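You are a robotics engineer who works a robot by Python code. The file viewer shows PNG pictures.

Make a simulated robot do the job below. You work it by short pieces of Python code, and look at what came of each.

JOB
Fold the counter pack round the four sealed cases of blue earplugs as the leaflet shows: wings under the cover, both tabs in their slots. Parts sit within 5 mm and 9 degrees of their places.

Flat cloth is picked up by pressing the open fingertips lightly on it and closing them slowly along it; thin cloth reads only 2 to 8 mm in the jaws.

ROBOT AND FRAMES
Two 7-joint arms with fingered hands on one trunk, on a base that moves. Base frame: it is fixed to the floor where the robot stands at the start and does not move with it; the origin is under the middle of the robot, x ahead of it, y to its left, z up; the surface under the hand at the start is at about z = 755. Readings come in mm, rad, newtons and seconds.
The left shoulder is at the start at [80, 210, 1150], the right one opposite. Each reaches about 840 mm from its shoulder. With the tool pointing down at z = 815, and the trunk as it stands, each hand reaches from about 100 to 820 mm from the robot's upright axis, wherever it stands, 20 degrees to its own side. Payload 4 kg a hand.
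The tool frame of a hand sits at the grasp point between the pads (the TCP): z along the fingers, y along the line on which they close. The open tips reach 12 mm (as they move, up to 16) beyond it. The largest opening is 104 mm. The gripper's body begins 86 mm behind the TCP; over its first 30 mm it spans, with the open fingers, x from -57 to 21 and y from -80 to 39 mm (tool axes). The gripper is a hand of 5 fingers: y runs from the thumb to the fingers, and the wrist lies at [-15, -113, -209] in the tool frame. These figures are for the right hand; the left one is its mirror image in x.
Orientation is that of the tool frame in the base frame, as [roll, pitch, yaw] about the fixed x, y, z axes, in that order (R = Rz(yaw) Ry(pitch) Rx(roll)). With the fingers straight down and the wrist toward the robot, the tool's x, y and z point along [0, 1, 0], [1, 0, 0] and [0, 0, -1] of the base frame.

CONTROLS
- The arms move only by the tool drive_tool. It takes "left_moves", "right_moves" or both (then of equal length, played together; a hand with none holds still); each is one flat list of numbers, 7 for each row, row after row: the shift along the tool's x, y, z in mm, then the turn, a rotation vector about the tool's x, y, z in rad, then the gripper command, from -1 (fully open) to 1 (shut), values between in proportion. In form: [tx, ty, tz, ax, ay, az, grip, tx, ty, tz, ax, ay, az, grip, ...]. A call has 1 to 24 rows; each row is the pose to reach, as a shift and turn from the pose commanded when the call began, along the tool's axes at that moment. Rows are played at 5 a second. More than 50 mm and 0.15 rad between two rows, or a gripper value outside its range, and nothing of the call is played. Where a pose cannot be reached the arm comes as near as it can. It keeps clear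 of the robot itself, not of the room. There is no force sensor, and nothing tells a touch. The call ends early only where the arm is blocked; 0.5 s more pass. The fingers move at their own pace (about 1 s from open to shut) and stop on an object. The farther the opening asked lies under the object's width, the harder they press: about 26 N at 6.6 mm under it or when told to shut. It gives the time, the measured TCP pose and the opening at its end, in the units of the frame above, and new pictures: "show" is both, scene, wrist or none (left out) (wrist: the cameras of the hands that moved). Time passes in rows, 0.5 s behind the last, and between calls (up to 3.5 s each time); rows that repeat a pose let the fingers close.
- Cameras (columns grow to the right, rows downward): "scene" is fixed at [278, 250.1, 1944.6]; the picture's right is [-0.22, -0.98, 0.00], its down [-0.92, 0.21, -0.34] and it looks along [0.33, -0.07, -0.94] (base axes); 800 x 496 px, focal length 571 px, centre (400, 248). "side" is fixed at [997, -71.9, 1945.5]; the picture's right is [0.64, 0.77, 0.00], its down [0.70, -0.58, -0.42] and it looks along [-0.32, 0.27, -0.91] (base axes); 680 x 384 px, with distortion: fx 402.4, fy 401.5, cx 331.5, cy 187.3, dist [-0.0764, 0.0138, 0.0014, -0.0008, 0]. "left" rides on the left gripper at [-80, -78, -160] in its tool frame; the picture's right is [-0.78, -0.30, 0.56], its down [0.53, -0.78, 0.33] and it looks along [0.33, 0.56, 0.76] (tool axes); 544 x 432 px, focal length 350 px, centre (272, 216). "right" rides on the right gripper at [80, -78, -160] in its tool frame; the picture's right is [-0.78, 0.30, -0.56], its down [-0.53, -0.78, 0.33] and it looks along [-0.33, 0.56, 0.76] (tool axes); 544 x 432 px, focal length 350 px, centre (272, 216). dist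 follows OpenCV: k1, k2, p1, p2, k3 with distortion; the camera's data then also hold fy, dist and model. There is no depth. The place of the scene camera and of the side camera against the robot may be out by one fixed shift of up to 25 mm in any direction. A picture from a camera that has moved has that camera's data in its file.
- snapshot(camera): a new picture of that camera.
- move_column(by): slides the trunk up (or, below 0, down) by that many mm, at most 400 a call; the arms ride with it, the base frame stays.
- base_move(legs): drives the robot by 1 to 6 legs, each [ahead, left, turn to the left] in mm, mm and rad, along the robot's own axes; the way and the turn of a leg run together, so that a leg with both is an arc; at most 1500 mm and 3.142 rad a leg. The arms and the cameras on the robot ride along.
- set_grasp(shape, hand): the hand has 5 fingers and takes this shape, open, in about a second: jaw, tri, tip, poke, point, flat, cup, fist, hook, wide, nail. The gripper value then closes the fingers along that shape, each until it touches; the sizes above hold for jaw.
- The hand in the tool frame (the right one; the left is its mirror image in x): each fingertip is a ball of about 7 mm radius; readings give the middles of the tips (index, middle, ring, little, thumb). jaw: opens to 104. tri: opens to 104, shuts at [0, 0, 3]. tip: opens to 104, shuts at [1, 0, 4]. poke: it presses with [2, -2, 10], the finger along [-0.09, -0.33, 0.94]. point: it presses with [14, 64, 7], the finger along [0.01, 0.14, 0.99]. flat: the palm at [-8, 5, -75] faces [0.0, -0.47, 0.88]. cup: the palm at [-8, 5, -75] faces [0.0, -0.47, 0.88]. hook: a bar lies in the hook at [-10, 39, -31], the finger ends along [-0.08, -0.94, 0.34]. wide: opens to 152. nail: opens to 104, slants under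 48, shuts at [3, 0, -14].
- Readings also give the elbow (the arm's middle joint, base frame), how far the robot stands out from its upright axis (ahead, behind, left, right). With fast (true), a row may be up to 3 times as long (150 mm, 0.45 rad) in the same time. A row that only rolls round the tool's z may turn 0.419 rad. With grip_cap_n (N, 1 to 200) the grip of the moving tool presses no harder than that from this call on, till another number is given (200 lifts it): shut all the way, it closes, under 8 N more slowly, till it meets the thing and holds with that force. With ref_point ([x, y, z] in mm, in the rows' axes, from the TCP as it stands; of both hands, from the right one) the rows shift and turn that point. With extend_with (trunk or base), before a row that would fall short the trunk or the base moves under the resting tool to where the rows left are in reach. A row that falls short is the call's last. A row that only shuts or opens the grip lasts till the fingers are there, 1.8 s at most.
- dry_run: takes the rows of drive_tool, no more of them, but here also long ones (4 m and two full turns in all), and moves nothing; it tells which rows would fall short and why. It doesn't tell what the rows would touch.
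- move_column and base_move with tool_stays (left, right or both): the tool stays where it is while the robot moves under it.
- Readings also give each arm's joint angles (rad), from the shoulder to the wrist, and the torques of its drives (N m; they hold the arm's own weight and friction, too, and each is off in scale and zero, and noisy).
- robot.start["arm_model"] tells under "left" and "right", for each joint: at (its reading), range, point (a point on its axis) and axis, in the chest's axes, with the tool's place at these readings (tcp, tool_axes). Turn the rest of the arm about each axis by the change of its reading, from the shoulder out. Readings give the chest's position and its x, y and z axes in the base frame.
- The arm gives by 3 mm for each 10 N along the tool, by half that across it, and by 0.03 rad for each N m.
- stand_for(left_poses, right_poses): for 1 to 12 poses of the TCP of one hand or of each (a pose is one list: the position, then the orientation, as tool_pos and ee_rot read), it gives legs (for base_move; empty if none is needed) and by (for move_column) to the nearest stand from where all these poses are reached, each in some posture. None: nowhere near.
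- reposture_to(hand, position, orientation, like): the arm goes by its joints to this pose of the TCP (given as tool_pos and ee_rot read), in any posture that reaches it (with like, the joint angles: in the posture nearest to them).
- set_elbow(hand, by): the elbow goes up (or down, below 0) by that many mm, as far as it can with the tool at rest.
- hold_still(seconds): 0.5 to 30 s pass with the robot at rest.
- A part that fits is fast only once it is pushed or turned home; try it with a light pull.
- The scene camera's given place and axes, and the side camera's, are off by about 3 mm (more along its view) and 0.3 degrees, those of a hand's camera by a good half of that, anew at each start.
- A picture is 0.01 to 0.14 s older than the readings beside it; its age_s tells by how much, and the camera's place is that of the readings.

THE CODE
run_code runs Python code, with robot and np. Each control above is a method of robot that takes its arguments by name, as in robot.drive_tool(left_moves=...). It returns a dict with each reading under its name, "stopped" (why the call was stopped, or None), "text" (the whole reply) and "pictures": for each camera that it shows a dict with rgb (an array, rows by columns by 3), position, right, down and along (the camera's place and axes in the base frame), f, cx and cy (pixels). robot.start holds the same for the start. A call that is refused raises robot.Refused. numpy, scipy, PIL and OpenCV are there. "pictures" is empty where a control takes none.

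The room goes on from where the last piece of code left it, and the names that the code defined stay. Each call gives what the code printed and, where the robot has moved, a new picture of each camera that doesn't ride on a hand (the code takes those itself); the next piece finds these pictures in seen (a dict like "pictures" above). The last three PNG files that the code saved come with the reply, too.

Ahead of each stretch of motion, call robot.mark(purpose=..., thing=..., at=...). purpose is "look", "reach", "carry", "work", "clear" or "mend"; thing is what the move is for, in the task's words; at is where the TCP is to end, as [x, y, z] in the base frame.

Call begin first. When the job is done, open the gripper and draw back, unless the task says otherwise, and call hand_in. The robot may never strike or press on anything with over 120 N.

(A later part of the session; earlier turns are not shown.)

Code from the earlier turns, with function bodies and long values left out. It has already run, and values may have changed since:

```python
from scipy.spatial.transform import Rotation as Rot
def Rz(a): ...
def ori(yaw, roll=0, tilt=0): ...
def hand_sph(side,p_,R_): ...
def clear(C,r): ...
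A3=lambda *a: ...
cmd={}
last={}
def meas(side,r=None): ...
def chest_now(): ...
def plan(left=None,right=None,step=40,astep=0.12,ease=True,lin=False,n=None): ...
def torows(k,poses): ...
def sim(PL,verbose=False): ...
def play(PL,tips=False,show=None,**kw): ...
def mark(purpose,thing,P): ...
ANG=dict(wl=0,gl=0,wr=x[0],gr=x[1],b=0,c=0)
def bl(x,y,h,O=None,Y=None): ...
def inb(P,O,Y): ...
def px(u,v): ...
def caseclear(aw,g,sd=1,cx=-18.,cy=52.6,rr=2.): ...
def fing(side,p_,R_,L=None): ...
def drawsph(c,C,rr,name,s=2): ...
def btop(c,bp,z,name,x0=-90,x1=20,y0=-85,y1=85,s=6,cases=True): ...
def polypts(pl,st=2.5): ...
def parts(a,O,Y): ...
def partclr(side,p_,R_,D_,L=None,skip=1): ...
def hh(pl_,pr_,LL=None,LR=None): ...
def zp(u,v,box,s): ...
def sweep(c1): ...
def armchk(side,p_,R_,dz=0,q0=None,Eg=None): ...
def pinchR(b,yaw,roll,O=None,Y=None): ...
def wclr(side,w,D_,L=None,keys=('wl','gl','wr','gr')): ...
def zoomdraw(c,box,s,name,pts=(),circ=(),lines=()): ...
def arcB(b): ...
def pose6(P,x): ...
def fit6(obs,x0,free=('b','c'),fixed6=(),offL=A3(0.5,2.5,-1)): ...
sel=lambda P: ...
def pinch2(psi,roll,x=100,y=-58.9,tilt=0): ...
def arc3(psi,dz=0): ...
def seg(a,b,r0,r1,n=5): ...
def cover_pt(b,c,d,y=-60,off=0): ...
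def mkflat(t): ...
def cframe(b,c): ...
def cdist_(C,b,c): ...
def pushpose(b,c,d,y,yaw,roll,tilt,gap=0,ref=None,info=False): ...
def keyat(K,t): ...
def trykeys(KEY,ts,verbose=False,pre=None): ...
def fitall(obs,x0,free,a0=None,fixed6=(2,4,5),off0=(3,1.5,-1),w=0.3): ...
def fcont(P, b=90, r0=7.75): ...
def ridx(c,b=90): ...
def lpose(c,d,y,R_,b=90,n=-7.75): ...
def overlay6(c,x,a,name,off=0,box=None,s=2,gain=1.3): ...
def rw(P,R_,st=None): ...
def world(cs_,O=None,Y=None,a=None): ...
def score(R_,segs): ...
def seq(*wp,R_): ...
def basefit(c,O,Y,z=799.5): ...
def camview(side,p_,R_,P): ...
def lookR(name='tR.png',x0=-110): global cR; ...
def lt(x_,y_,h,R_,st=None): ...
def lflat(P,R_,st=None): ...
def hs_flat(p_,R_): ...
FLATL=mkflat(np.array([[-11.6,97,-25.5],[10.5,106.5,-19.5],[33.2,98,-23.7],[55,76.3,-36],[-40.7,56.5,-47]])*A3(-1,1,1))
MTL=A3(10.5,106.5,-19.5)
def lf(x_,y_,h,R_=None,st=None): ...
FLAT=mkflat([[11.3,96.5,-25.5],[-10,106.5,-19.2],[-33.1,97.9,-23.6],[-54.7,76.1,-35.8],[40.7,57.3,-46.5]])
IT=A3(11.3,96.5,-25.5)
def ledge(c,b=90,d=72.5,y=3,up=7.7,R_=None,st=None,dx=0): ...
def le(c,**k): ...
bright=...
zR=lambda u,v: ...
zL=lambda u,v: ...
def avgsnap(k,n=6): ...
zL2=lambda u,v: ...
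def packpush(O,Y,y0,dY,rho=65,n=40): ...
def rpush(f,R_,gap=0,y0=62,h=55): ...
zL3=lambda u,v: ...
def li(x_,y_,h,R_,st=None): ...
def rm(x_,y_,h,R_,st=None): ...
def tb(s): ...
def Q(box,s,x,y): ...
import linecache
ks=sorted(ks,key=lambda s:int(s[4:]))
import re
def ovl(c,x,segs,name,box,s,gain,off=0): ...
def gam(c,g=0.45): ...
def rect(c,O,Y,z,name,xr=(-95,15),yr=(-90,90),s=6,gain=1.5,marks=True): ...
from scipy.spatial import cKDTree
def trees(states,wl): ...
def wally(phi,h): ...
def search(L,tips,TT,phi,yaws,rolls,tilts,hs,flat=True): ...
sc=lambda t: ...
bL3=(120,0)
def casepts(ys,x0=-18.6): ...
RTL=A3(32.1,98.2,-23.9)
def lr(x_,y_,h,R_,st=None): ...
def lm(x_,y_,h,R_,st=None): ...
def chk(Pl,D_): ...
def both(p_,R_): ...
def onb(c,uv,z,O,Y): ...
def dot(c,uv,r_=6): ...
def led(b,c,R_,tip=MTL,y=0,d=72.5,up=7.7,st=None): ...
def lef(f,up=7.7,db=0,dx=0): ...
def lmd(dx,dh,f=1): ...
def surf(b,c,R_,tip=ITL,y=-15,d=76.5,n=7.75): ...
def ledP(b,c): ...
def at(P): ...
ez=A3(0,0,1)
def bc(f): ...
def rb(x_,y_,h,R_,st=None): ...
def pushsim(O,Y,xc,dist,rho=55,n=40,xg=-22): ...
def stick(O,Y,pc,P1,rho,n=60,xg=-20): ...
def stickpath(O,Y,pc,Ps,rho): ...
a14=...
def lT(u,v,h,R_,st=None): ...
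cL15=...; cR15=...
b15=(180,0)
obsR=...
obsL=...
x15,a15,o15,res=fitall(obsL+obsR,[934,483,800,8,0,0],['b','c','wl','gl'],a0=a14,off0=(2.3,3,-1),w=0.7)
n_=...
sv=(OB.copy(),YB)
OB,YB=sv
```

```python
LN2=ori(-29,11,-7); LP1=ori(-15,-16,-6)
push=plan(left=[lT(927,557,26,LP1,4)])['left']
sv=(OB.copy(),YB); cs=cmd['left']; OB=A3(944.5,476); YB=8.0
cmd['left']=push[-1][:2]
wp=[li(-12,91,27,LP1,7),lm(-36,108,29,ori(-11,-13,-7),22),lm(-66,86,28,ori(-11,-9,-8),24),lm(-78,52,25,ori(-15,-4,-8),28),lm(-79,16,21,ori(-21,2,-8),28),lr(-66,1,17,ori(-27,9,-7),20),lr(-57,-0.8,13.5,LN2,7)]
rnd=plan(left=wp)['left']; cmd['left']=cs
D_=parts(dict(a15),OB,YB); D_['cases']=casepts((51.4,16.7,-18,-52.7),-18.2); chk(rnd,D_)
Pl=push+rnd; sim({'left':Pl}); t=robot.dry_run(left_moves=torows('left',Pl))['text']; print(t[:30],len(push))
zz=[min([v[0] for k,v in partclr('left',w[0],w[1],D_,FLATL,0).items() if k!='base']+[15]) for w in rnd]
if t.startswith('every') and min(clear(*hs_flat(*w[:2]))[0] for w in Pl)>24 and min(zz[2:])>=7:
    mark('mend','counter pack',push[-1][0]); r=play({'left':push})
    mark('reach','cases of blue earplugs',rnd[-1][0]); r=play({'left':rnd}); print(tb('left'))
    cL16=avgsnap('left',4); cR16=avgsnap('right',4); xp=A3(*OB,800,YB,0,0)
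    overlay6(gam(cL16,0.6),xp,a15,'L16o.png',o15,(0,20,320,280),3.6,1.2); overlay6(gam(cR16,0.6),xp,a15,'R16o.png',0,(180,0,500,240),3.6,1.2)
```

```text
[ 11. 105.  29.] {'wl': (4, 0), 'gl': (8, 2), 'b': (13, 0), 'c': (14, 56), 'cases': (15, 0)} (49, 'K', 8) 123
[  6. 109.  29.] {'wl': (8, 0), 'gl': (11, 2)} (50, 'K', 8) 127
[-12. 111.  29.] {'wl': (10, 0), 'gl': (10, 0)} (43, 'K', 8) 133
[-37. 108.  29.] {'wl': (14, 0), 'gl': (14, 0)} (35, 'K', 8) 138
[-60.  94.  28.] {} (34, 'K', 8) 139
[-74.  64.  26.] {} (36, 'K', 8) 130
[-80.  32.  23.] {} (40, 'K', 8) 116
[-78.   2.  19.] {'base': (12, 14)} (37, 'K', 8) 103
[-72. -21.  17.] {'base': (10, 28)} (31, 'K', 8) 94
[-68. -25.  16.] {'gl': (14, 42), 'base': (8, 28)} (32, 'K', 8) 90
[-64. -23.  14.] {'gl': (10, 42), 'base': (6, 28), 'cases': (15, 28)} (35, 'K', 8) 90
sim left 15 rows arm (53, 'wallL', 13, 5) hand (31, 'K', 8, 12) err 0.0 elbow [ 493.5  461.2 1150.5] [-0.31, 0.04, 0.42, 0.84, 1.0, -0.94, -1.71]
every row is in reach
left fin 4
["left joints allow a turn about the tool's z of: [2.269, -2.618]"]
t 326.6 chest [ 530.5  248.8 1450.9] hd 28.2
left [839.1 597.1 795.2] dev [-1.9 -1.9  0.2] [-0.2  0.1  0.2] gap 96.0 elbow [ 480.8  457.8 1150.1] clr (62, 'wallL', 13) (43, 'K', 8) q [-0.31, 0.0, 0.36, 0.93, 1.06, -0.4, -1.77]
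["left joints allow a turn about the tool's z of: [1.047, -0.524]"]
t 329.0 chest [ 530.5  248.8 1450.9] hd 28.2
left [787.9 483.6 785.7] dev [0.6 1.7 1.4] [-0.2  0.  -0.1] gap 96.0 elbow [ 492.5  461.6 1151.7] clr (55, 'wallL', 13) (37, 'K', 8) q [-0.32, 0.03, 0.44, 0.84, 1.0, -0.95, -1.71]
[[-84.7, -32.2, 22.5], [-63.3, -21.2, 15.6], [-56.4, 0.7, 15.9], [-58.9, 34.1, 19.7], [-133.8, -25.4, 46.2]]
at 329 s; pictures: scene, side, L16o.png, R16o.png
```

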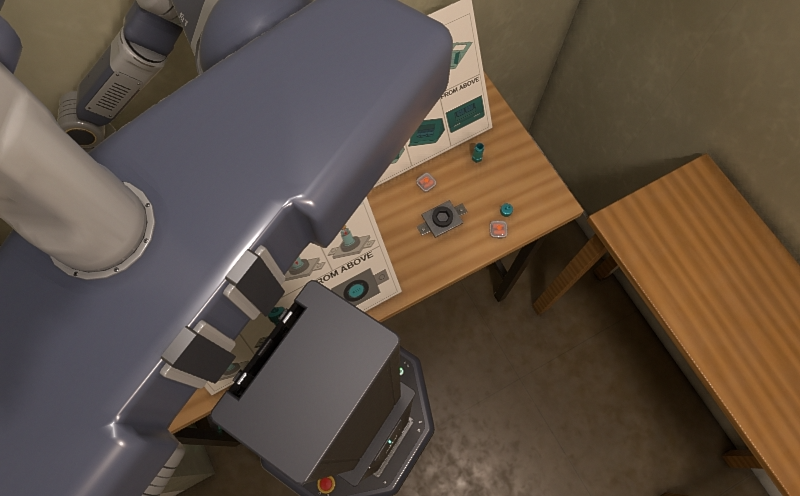

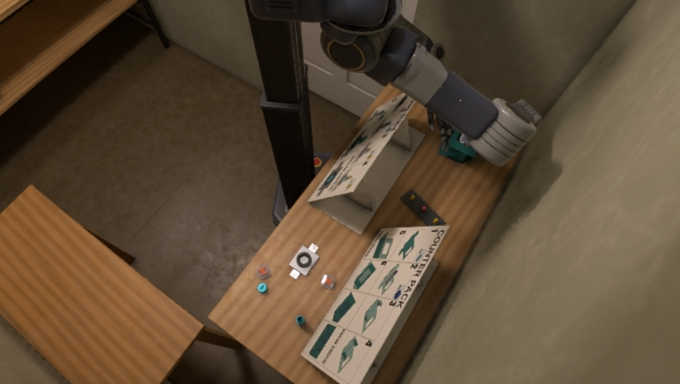

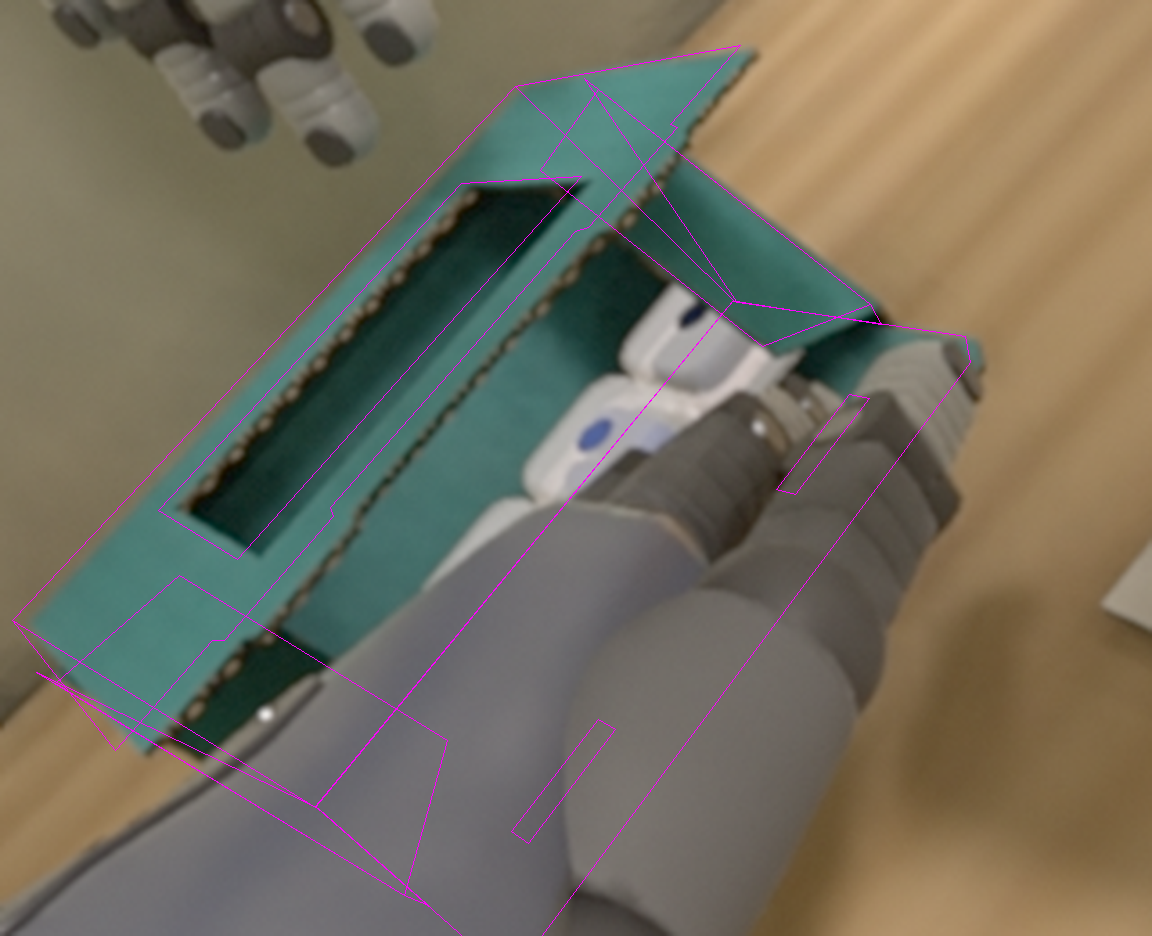

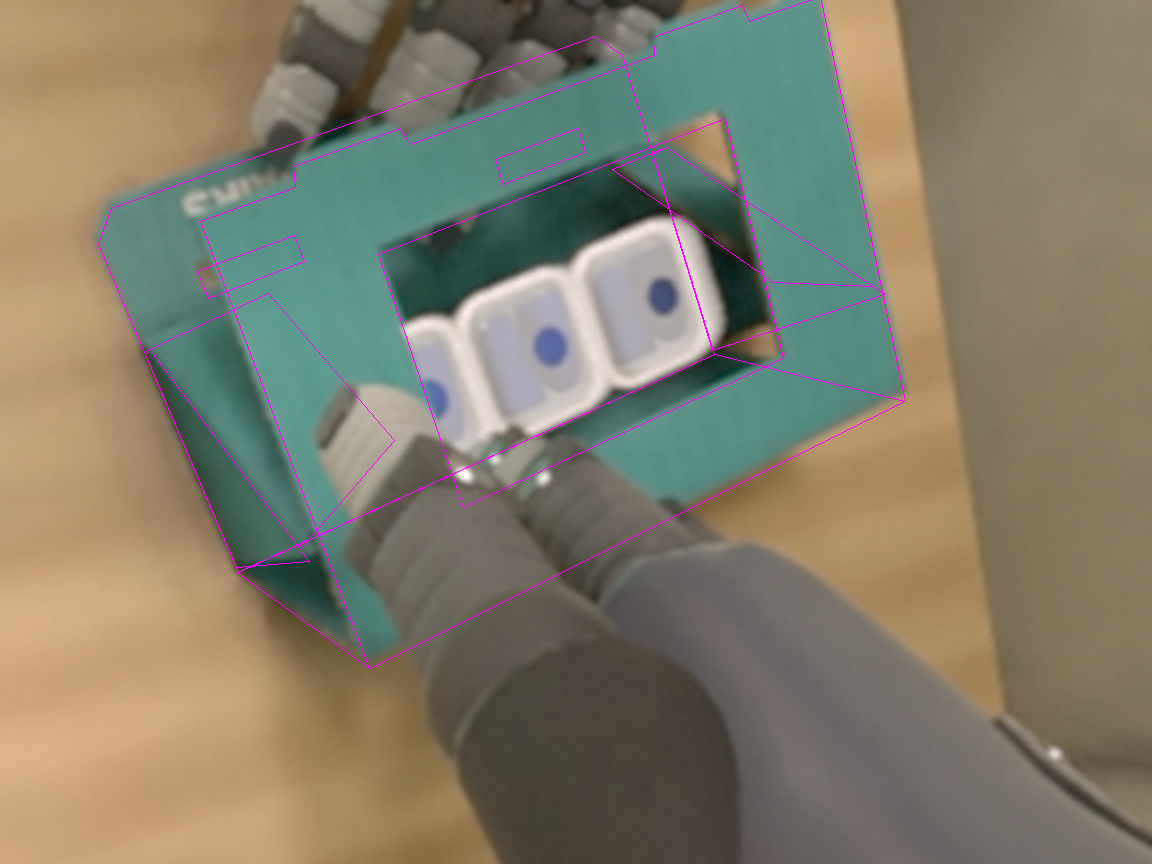

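```python
b16=(0,20)
obsR=[('R',cR16,k,Q(b15,3.6,*v)) for k,v in dict(tL=(904,394),tR=(370,660),cR=(199,219),wnL=(781,356),wfL=(722,112),wfR=(379,248),bFR1=(106,204),bFR2=(95,239),hR=(236,566),lnear=(614,165)).items()]
obsL=[('L',cL16,k,Q(b16,3.6,*v)) for k,v in dict(tL=(27,628),cL=(146,753),cR=(755,48),wnL=(182,513),wfL=(262,556),wfR=(590,181),wnR=(471,185),rnear=(772,354)).items()]
x16,a16,o16,res=fitall(obsL+obsR,[944,476,800,8,0,0],['b','c'],a0=a15,off0=(2.1,1.8,0),w=0.7); print(x16,a16,o16,res)
OB=x16[:2].copy(); YB=x16[3]; ANG.update(a16); print(tb('left')[2])
for uv in ((662,297),(550,346),(431,400)): print(onb(cR16,Q(b15,3.6,*uv),817,OB,YB))
for uv in ((594,434),(692,315)): print('L',onb(cL16,Q(b16,3.6,*uv),817+o16[2],OB+o16[:2],YB))
rect(cL16,OB+o16[:2],YB,817+o16[2],'rc16L.png',gain=1.2)
```

```text
[943.  476.1 800.    8.3   0.    0. ] {'wl': 86.5, 'gl': 76.8, 'wr': 87, 'gr': 71, 'b': 68.4, 'c': 107.8} [ 2.5  0.4 -1.2] [1.5 1.2 0.9 2.2 1.9 2.  1.2 2.  0.1 1.1 0.4 1.2 0.  1.  0.7 0.4 0.7 1.4]
[-54.9, 0.7, 15.9]
[-18.2  50.9]
[-18.3  15.7]
[-18.  -19.5]
L [-16.9 -20.1]
L [-16.8 -55.2]
at 329 s; pictures: rc16L.png
```

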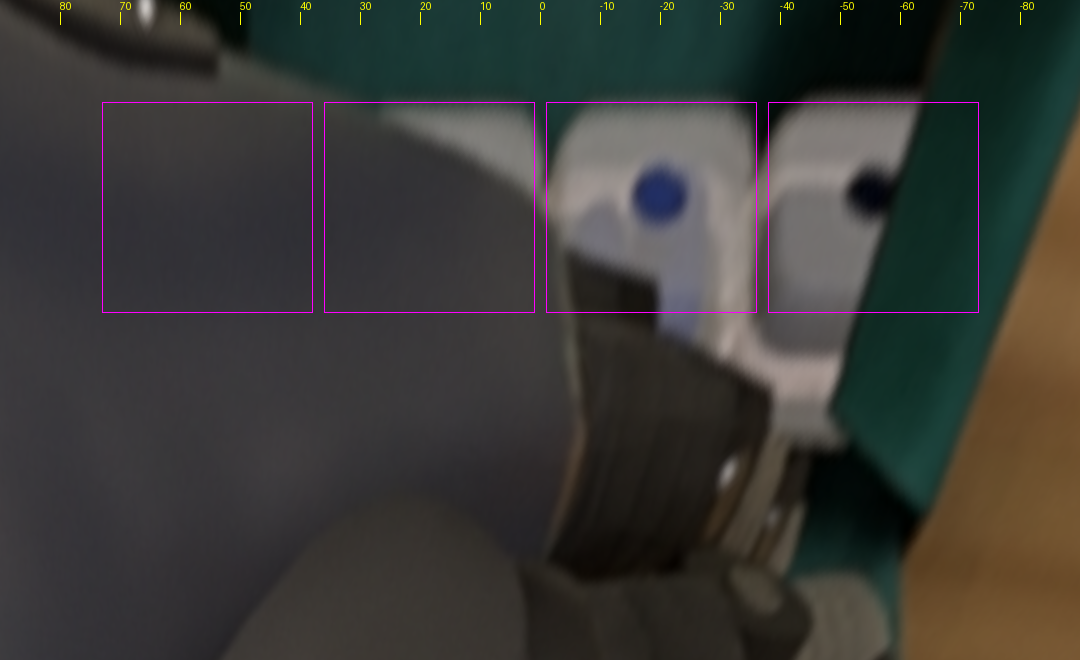

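```python
Pl=[lr(*p,LN2) for p in ((-51,-1.6,12.3),(-46,-2.2,11.3),(-42.5,-2.2,10.8),(-40.6,-2.0,10.7),(-40.2,-0.8,10.7),(-40.2,0.9,10.7),(-40.2,2.3,10.7),(-40.2,2.9,10.7))]
D_=parts(ANG,OB,YB); D_['cases']=casepts((50.9,15.7,-19.7,-55),-18.4); chk(Pl[3::2],D_)
t=robot.dry_run(left_moves=torows('left',Pl))['text']; print(t[:30])
if t.startswith('every') and min(clear(*hs_flat(*w[:2]))[0] for w in Pl)>22:
    mark('mend','cases of blue earplugs',Pl[-1][0])
    r=play({'left':Pl}); print(tb('left')[2])
    cL17=avgsnap('left',4); cR17=avgsnap('right',4)
    overlay6(gam(cR17,0.6),x16,a16,'R17o.png',0,(180,0,500,240),3.6,1.2); rect(cR17,OB,YB,817,'rc17.png',xr=(-55,15),yr=(-40,80),s=9,gain=1.0)
    for uv in ((668,297),(557,346)): print(onb(cR17,dot(cR17,Q(b15,3.6,*uv),8),817,OB,YB))
```

```text
[-47. -25.  12.] {'gl': (3, 44), 'gr': (13, 0), 'base': (3, 28), 'cases': (-1, 28)} (30, 'K', 8) 81
[-47. -22.  12.] {'gl': (0, 44), 'gr': (15, 0), 'base': (3, 28), 'cases': (-2, 28)} (33, 'K', 8) 82
[-47. -20.  12.] {'gl': (-2, 44), 'base': (4, 28), 'cases': (-3, 28)} (35, 'K', 8) 82
every row is in reach
left fin
["left joints allow a turn about the tool's z of: [0.873, -0.524]"]
t 330.7 chest [ 530.4  248.6 1450.9] hd 28.2
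left [800.9 486.  781.3] dev [-1.  -1.8 -0.2] [-0.2  0.  -0. ] gap 96.0 elbow [ 509.9  464.5 1152.6] clr (51, 'wallL', 13) (34, 'K', 8) q [-0.3, 0.1, 0.45, 0.77, 0.97, -0.94, -1.74]
[-41.6, 1.4, 11.5]
[-17.2  52.6]
[-16.5  17.2]
at 331 s; pictures: scene, side, R17o.png, rc17.png
```

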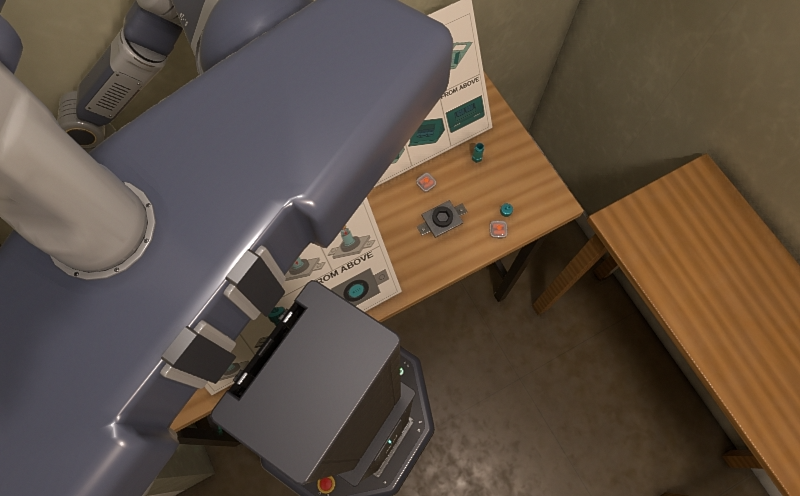

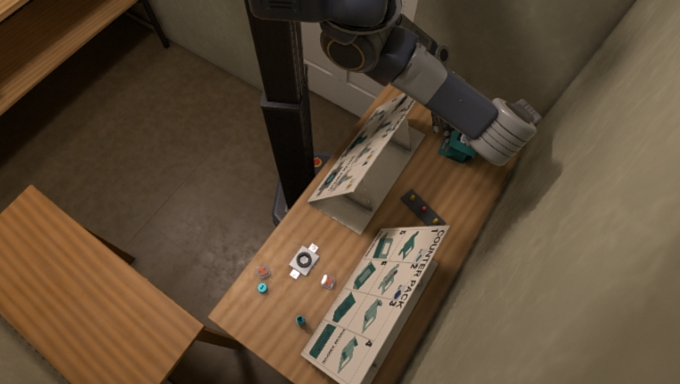

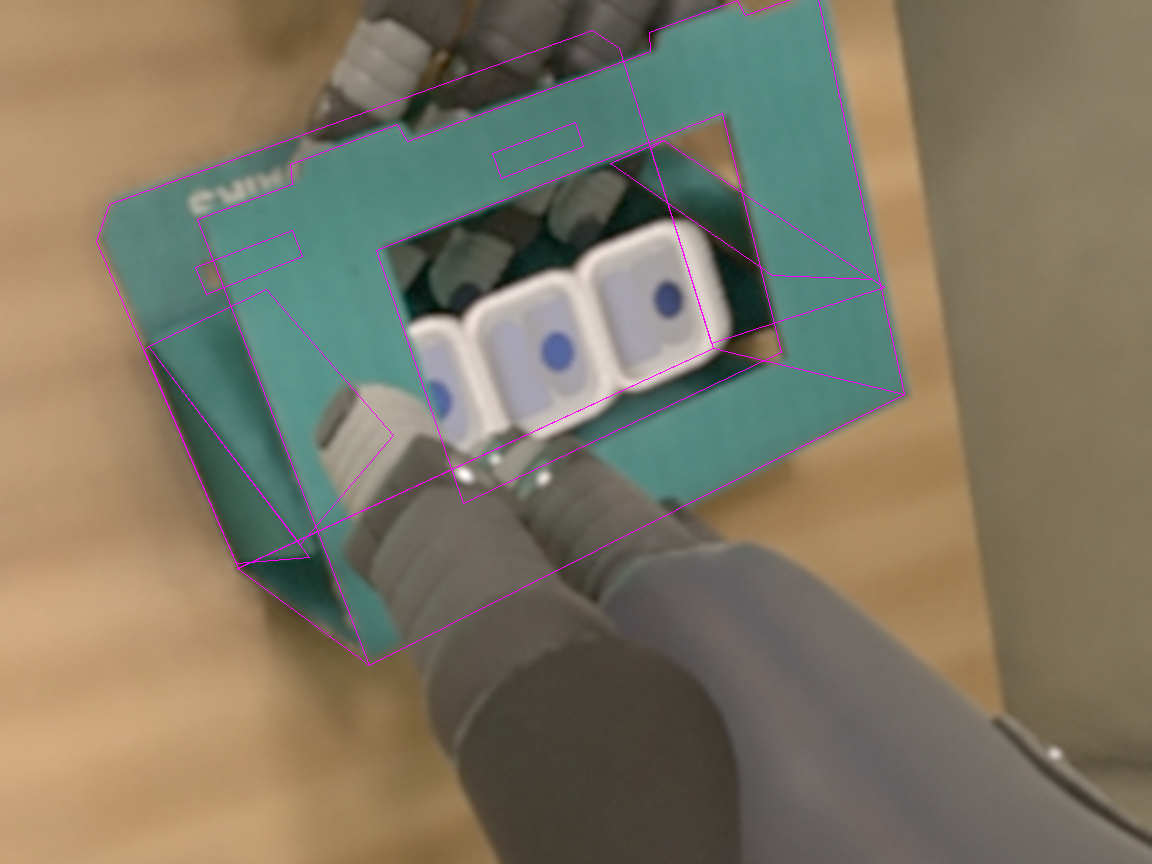

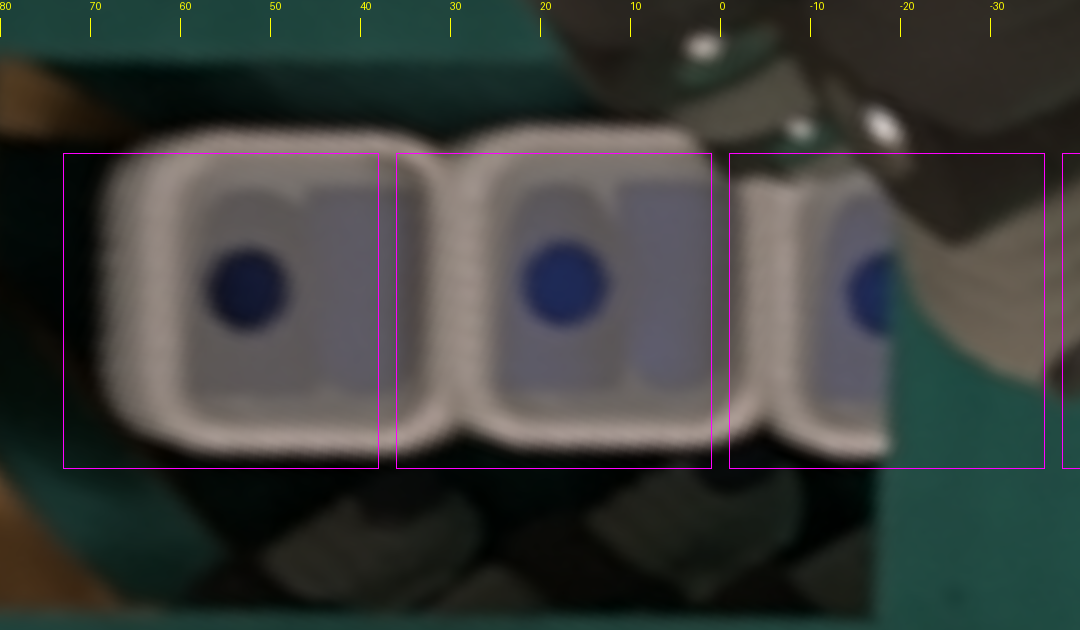

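```python
bright(gam(cR17,0.6),'R17.png',(180,0,500,240),3.6,1.2)
import cv2
def shift(c0,c1,uv,r_=9):
    a_=np.asarray(c0['rgb'],np.float32)[...,1]; b_=np.asarray(c1['rgb'],np.float32)[...,1]
    a_=cv2.resize(a_,None,fx=8,fy=8,interpolation=cv2.INTER_CUBIC); b_=cv2.resize(b_,None,fx=8,fy=8,interpolation=cv2.INTER_CUBIC)
    u,v=int((uv[0]+.5)*8),int((uv[1]+.5)*8); R=r_*8; S=32
    m=cv2.matchTemplate(b_[v-R-S:v+R+S,u-R-S:u+R+S],a_[v-R:v+R,u-R:u+R],cv2.TM_CCOEFF_NORMED); j,i=np.unravel_index(m.argmax(),m.shape); return (uv[0]+(i-S)/8,uv[1]+(j-S)/8)
for nm,uv,z in (('bFR',(100,222),800),('hR',(236,566),800),('tL',(904,394),859),('wfL',(722,112),864),('wnL',(781,356),861),('c1',(662,297),817),('c2',(550,346),817)):
    u0=Q(b15,3.6,*uv); u1=shift(cR16,cR17,u0); print(nm,onb(cR17,u1,z,OB,YB)-onb(cR16,u0,z,OB,YB))
D_=parts(ANG,OB,YB); Tall=cKDTree(np.vstack([D_[k] for k in ('wl','gl','wr','gr','b','c')])); Tc=cKDTree(casepts((55,20,-19.7,-55),-17.5)); out=[]
for yaw in range(-32,-17,1):
    for roll in range(-2,16,2):
        for tilt in range(-14,11,3):
            R_=ori(yaw,roll,tilt); p_=bl(-41,5,11)-R_@RTL; C,rr=fing('left',p_,R_,FLATL)
            dt=(C[:,2]-rr-800); dt[28]=9; dt=dt.min()
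            dk=np.delete(Tc.query(C)[0]-rr,[28,29]).min(); da=(Tall.query(C)[0]-rr-0.75).min()
            out.append((yaw,roll,tilt,round(float(dt),1),round(float(dk),1),round(float(da),1),both(p_,R_),round(np.degrees(Rot.from_matrix(R_@LN2.T).magnitude()))))
out.sort(key=lambda t:-min(t[3]*12,t[4]*14,t[5]*10,*t[6])); [print('  ',t) for t in out[:10]]
```

```text
bFR [-0.1  1.2]
hR [-0.3  0.7]
tL [0.9 0.5]
wfL [-0.2  0.5]
wnL [0.8 0.6]
c1 [1.  1.3]
c2 [1.5 1.3]
   (-29, 4, 1, 1.0, 4.7, 1.1, [11, 79], 11)
   (-29, 6, 4, 1.3, 4.3, 1.1, [11, 78], 12)
   (-30, 4, 1, 1.0, 4.3, 0.9, [15, 76], 11)
   (-30, 6, 4, 1.3, 3.9, 0.9, [14, 75], 12)
   (-27, 6, 1, 1.7, 5.2, 0.9, [9, 79], 10)
   (-18, 14, -14, 4.7, 1.9, 0.9, [11, 72], 13)
   (-28, 4, 1, 1.0, 5.2, 1.3, [8, 82], 11)
   (-28, 6, 4, 1.3, 4.8, 1.4, [8, 81], 12)
   (-28, 8, 4, 2.1, 4.4, 0.8, [12, 75], 11)
   (-28, 10, 7, 2.4, 4.0, 0.8, [11, 75], 14)
at 331 s; pictures: R17.png
```

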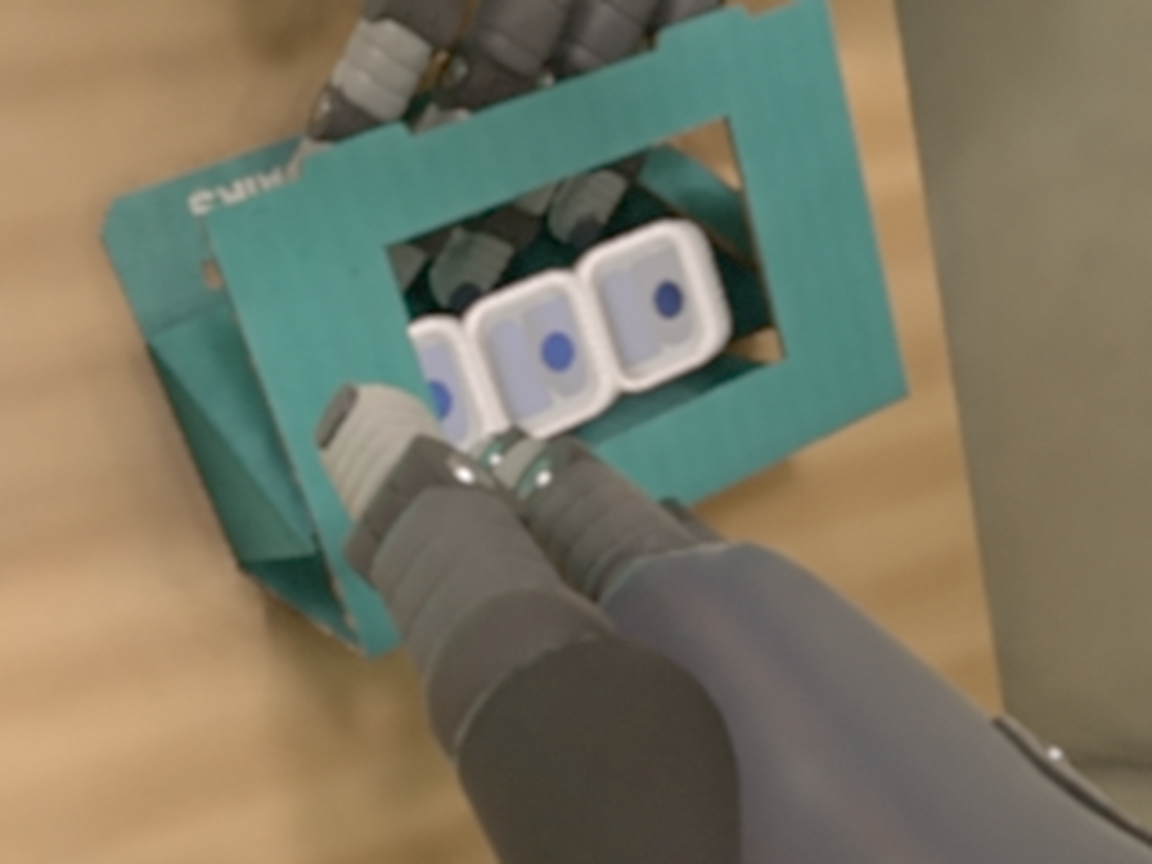

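```python
out=[]
for h in (13,14.5):
  for yaw in range(-32,-21,1):
    for roll in range(2,14,2):
        for tilt in range(-10,8,3):
            R_=ori(yaw,roll,tilt); p_=bl(-40.5,4.5,h)-R_@RTL; C,rr=fing('left',p_,R_,FLATL)
            dt=(C[:,2]-rr-800); dt[28]=9; dt=dt.min()
            dk=np.delete(Tc.query(C)[0]-rr,[28,29]).min(); da=(Tall.query(C)[0]-rr-0.75).min()
            out.append((h,yaw,roll,tilt,round(float(dt),1),round(float(dk),1),round(float(da),1),both(p_,R_),round(np.degrees(Rot.from_matrix(R_@LN2.T).magnitude()))))
for h in (13,14.5):
    o_=[t for t in out if t[0]==h]; o_.sort(key=lambda t:-min(t[4]*14,t[5]*14,t[6]*14+8,*t[7])); [print('  ',t) for t in o_[:6]]
C,rr=fing('left',*meas('left'),FLATL); print((Tall.query(C)[0]-rr-0.75)[42:48], np.array(r['left_fingertips']))
```

```text
(13, -32, 6, 2, 3.6, 3.5, 1.0, [24, 66], 11)
   (13, -31, 4, -1, 3.3, 4.2, 1.0, [21, 69], 9)
   (13, -30, 10, 5, 4.7, 3.5, 0.9, [21, 66], 12)
   (13, -32, 2, -1, 2.5, 4.4, 1.4, [20, 72], 11)
   (13, -32, 4, 2, 2.8, 4.1, 1.5, [20, 71], 12)
   (13, -31, 2, -4, 2.9, 4.5, 1.0, [20, 70], 10)
   (14.5, -32, 4, -1, 4.8, 4.7, 1.3, [24, 66], 10)
   (14.5, -32, 6, 2, 5.1, 4.5, 1.3, [24, 66], 11)
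   (14.5, -32, 2, -4, 4.4, 5.0, 1.1, [24, 67], 10)
   (14.5, -30, 6, -1, 5.5, 4.9, 1.0, [22, 67], 8)
   (14.5, -31, 2, -4, 4.4, 5.4, 1.4, [21, 70], 10)
   (14.5, -31, 4, -1, 4.8, 5.1, 1.5, [21, 69], 9)
[ 7.5  2.  -0.9  0.7  5.2 10.7] [[-12.   96.3 -23.3]
 [ 10.8 105.8 -19.5]
 [ 31.8  98.2 -24.9]
 [ 55.3  76.4 -36.9]
 [-41.3  56.2 -46.9]]
at 331 s; pictures: none, as the robot has not moved
```

```python
LN3=ori(-31,5,0)
Pl=[lr(-40.2,2.9,11.8,ori(-29.7,9,-4.6)),lr(-40.0,3.2,13,ori(-30.5,6.5,-1.6)),lr(-39.8,4.2,13.3,LN3),lr(-39.8,5.5,13.3,LN3),lr(-39.8,6.3,13.3,LN3)]
print([both(*w[:2]) for w in Pl]); t=robot.dry_run(left_moves=torows('left',Pl))['text']; print(t[:30])
if t.startswith('every') and min(clear(*hs_flat(*w[:2]))[0] for w in Pl)>=20:
    mark('mend','cases of blue earplugs',Pl[-1][0])
    r=play({'left':Pl}); print(tb('left')[2])
    cL18=avgsnap('left',4); cR18=avgsnap('right',4)
    for nm,uv,z in (('bFR',(100,222),800),('hR',(236,566),800),('tL',(904,394),859),('wfL',(722,112),864),('wnL',(781,356),861)):
        u0=Q(b15,3.6,*uv); u1=shift(cR16,cR18,u0); print(nm,onb(cR18,u1,z,OB,YB)-onb(cR16,u0,z,OB,YB))
    bright(gam(cR18,0.6),'R18.png',(180,0,500,240),3.6,1.2); rect(cR18,OB,YB,817,'rc18.png',xr=(-55,15),yr=(-40,80),s=9,gain=1.0)
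    for uv in ((676,297),(566,348)): print(onb(cR18,dot(cR18,Q(b15,3.6,*uv),8),817,OB,YB))
```

```text
[[30, 56], [24, 64], [21, 69], [22, 67], [23, 66]]
every row is in reach
left fin
["left joints allow a turn about the tool's z of: [1.222, -0.524]"]
t 332.2 chest [ 530.4  248.6 1450.9] hd 28.2
left [800.5 498.9 794.2] dev [-0.5  1.   1.9] [-0.2  0.1  0.2] gap 96.0 elbow [ 488.3  458.7 1151.2] clr (68, 'wallL', 13) (25, 'K', 8) q [-0.38, 0.02, 0.38, 0.96, 0.8, -0.87, -1.51]
[-40.2, 7.6, 16.2]
bFR [0.1 2. ]
hR [-0.2  0.9]
tL [2.1 0.5]
wfL [0.9 1.1]
wnL [1.9 0.8]
[-15.9  54.1]
[-15.   18.7]
at 332 s; pictures: scene, side, R18.png, rc18.png
```

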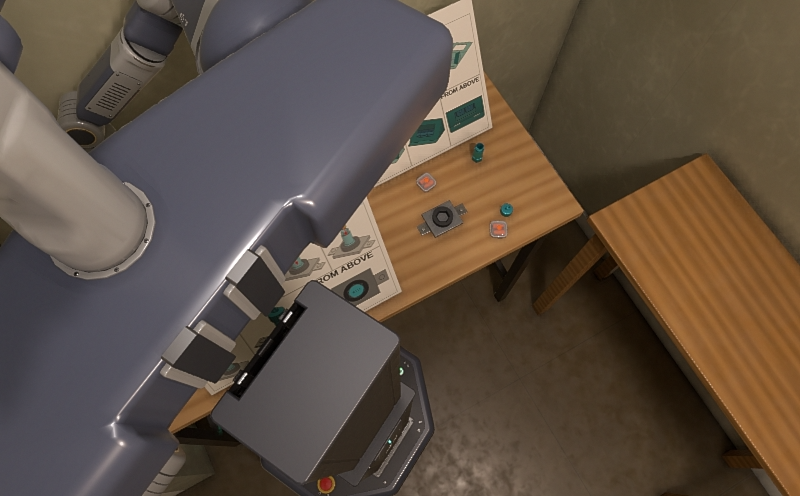

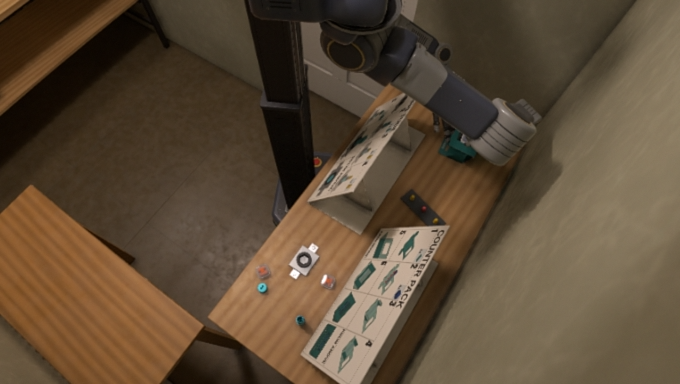

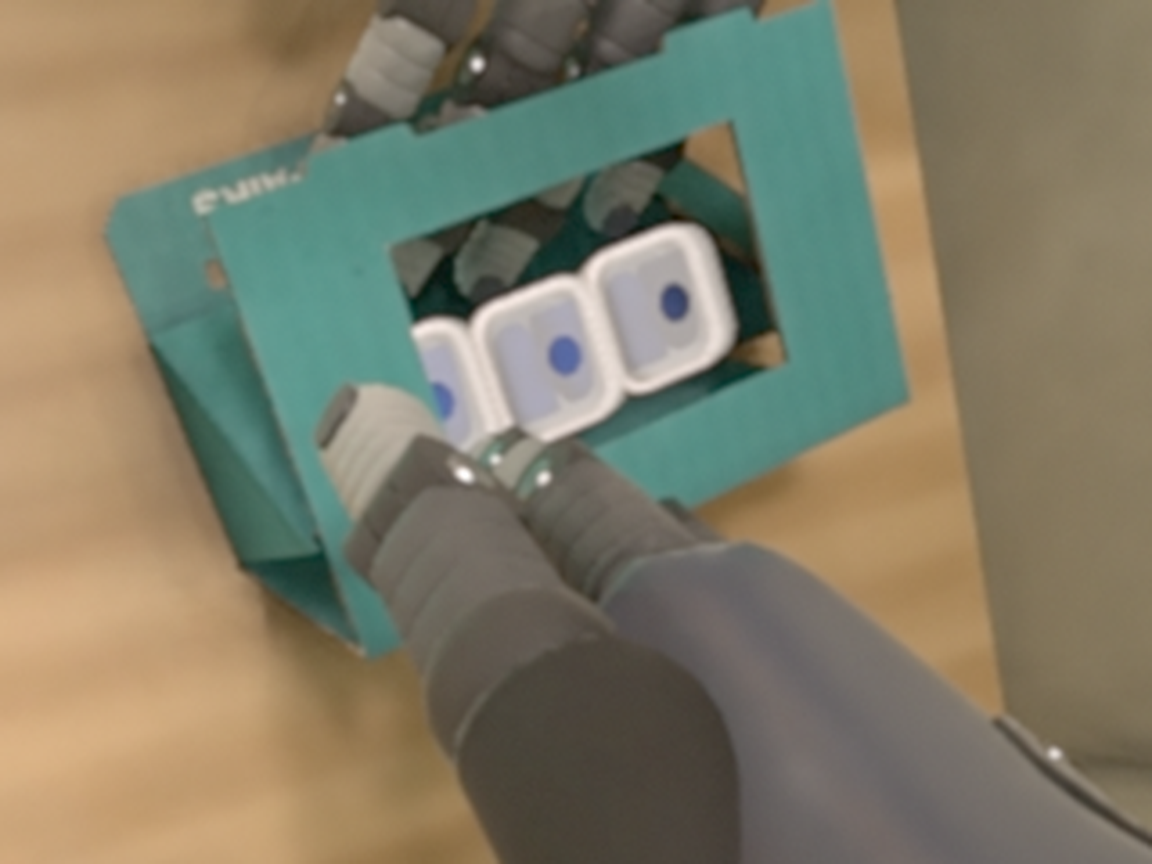

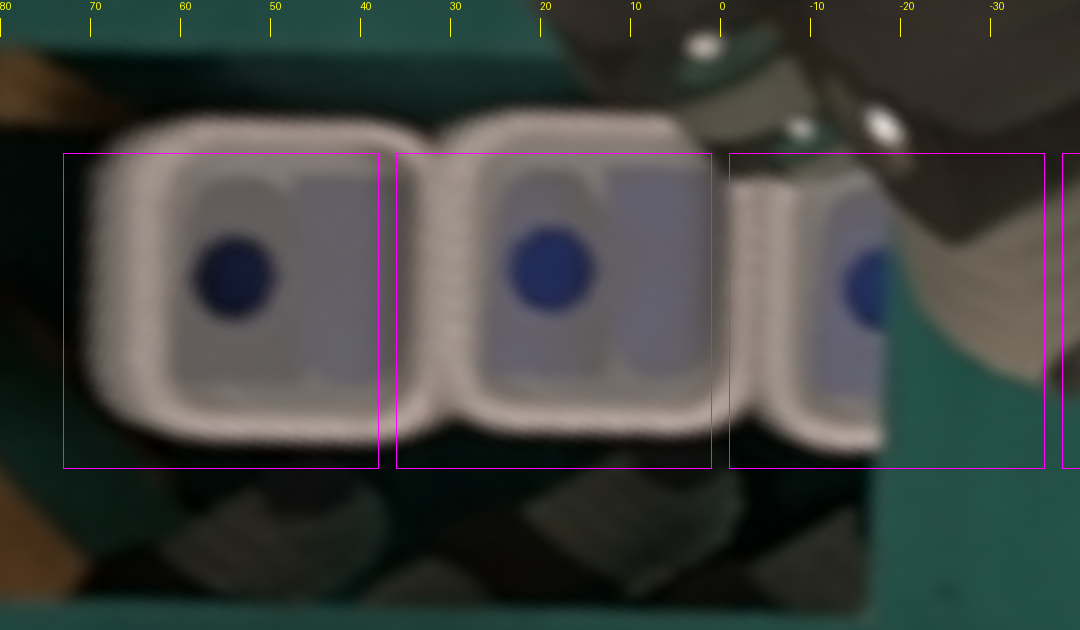

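```python
OB=A3(943.8,477.1); YB=7.5; ex=Rz(YB)@A3(1,0,0); LC3=ori(-32,1,-2); RS4=ori(140,-2,40)
def back(b,gap=0,s=54,y=0,R_=None,st=None):
    a_=np.radians(b); n_=7.75+gap; return rb(s*np.cos(a_)+n_*np.sin(a_),y,s*np.sin(a_)-n_*np.cos(a_),RS4 if R_ is None else R_,st)
def top(b,c,dx=-2.5,up=7.3,st=None): return (ledP(b,c)+dx*ex+up*ez-LC3@MTL,LC3,-1.0)+((st,) if st else ())
wp=[lr(-47,4,14,ori(-31,6,-1),5),lm(-68,-16,23,ori(-31,7,-3),18),lm(-88,-9,50,ori(-31,5,-3),26),lm(-89,-4,74,ori(-32,3,-3),24),lm(-72,-1,87,LC3,18),top(68.2,107,dx=-3,up=16,st=16),top(68.2,107,up=11.5,st=5)]
Pl=plan(left=wp)['left']
i1=cmd['right'][0]+cmd['right'][1]@IT; print(inb(i1,OB,YB),i1[2])
Pr=plan(right=[rb(18,-32,90,ori(132,1,34),12),rb(37,-10,72,ori(138,-1,39),12),back(68,gap=7,st=9)],n=len(Pl))['right']
PL={'left':Pl,'right':Pr}; D_=parts(ANG,OB,YB); D_.pop('base'); D_['cases']=casepts((53,17.6,-19.7,-55),-17); z=[]
for l,q in zip(Pl,Pr):
    pl_=partclr('left',l[0],l[1],D_,FLATL,0); pr_=partclr('right',q[0],q[1],D_,FLAT,0)
    z.append((pl_.get('c',(15,))[0],min([v[0] for v in pr_.values()]+[15]),hh(l,q,FLATL,FLAT)[0],clear(*hs_flat(*l[:2]))[0],clear(*hand_sph('right',*q[:2]))[0])); print(pl_,pr_,z[-1][2:])
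Z=np.array(z); sim(PL); t=robot.dry_run(**{k+'_moves':torows(k,v) for k,v in PL.items()})['text']; print(t[:30])
if t.startswith('every') and Z[:,2:].min()>=22 and Z[:-2,0].min()>=6 and Z[:,1].min()>=4:
    mark('reach','cover of the counter pack',Pl[-1][0])
    r=play(PL); print(tb('left'),tb('right'))
    cL19=avgsnap('left',4); cR19=avgsnap('right',4); xp=A3(*OB,800,YB,0,0)
    overlay6(gam(cL19,0.6),xp,a16,'L19o.png',o16,(60,20,380,300),3.6,1.2); overlay6(gam(cR19,0.6),xp,a16,'R19o.png',0,(100,0,460,270),3.2,1.2)
```

```text
[ -2.8 -53.2] 894.0
{'gl': (3, 43), 'c': (10, 49), 'cases': (2, 28)} {} (87, 25, 37)
{'gl': (7, 42), 'c': (14, 48), 'cases': (11, 28)} {} (92, 33, 33)
{'c': (13, 43)} {} (100, 52, 28)
{'c': (10, 28)} {} (106, 57, 24)
{} {'b': (12, 0), 'c': (12, 0)} (102, 58, 23)
{'c': (13, 14)} {'b': (7, 0), 'c': (7, 0)} (82, 56, 25)
{'c': (9, 14)} {'b': (6, 0), 'c': (6, 0)} (70, 54, 27)
{'c': (6, 14)} {'b': (7, 2), 'c': (7, 2)} (67, 54, 28)
sim left 8 rows arm (56, 'wallL', 13, 6) hand (25, 'K', 8, 0) err 0.0 elbow [ 456.5  457.7 1153.7] [-0.37, -0.09, 0.38, 1.26, 0.78, -0.97, -1.43]
sim right 8 rows arm (25, 'wallB', 13, 4) hand (23, 'wallB', 0, 4) err 3.8 elbow [ 884.9  276.2 1293.3] [-0.34, 0.99, -1.95, 0.03, 1.86, -1.0, -1.52]
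every row is in reach
left fin
["left joints allow a turn about the tool's z of: [2.269, -0.698]", "right joints allow a turn about the tool's z of: [0.524, 0.0]"]
t 334.3 chest [ 529.3  248.6 1449.5] hd 28.2
left [798.1 518.3 852.7] dev [ 0.4  1.  -0.8] [-0.   0.1 -0.2] gap 96.0 elbow [ 455.3  459.2 1152.9] clr (54, 'wallL', 13) (53, 'wallL', 0) q [-0.42, -0.09, 0.43, 1.26, 0.78, -0.98, -1.43]
right [1051.2  431.3  885.9] dev [-2.3  0.  -0.8] [ 0.2 -0.2 -0.3] gap 96.1 elbow [ 882.1  274.2 1290.3] clr (35, 'wallB', 13) (31, 'wallB', 0) q [-0.34, 0.99, -1.9, 0.03, 1.82, -1.01, -1.52]
[[-73.0, -10.0, 79.4], [-51.1, 1.4, 75.5], [-43.6, 22.6, 80.3], [-45.5, 55.0, 91.1], [-122.9, -6.1, 102.2]] [[33.4, 0.3, 42.4], [46.7, 17.6, 32.0], [65.7, 29.7, 40.3], [88.2, 37.5, 63.2], [21.4, -30.4, 85.6]]
at 334 s; pictures: scene, side, L19o.png, R19o.png
```

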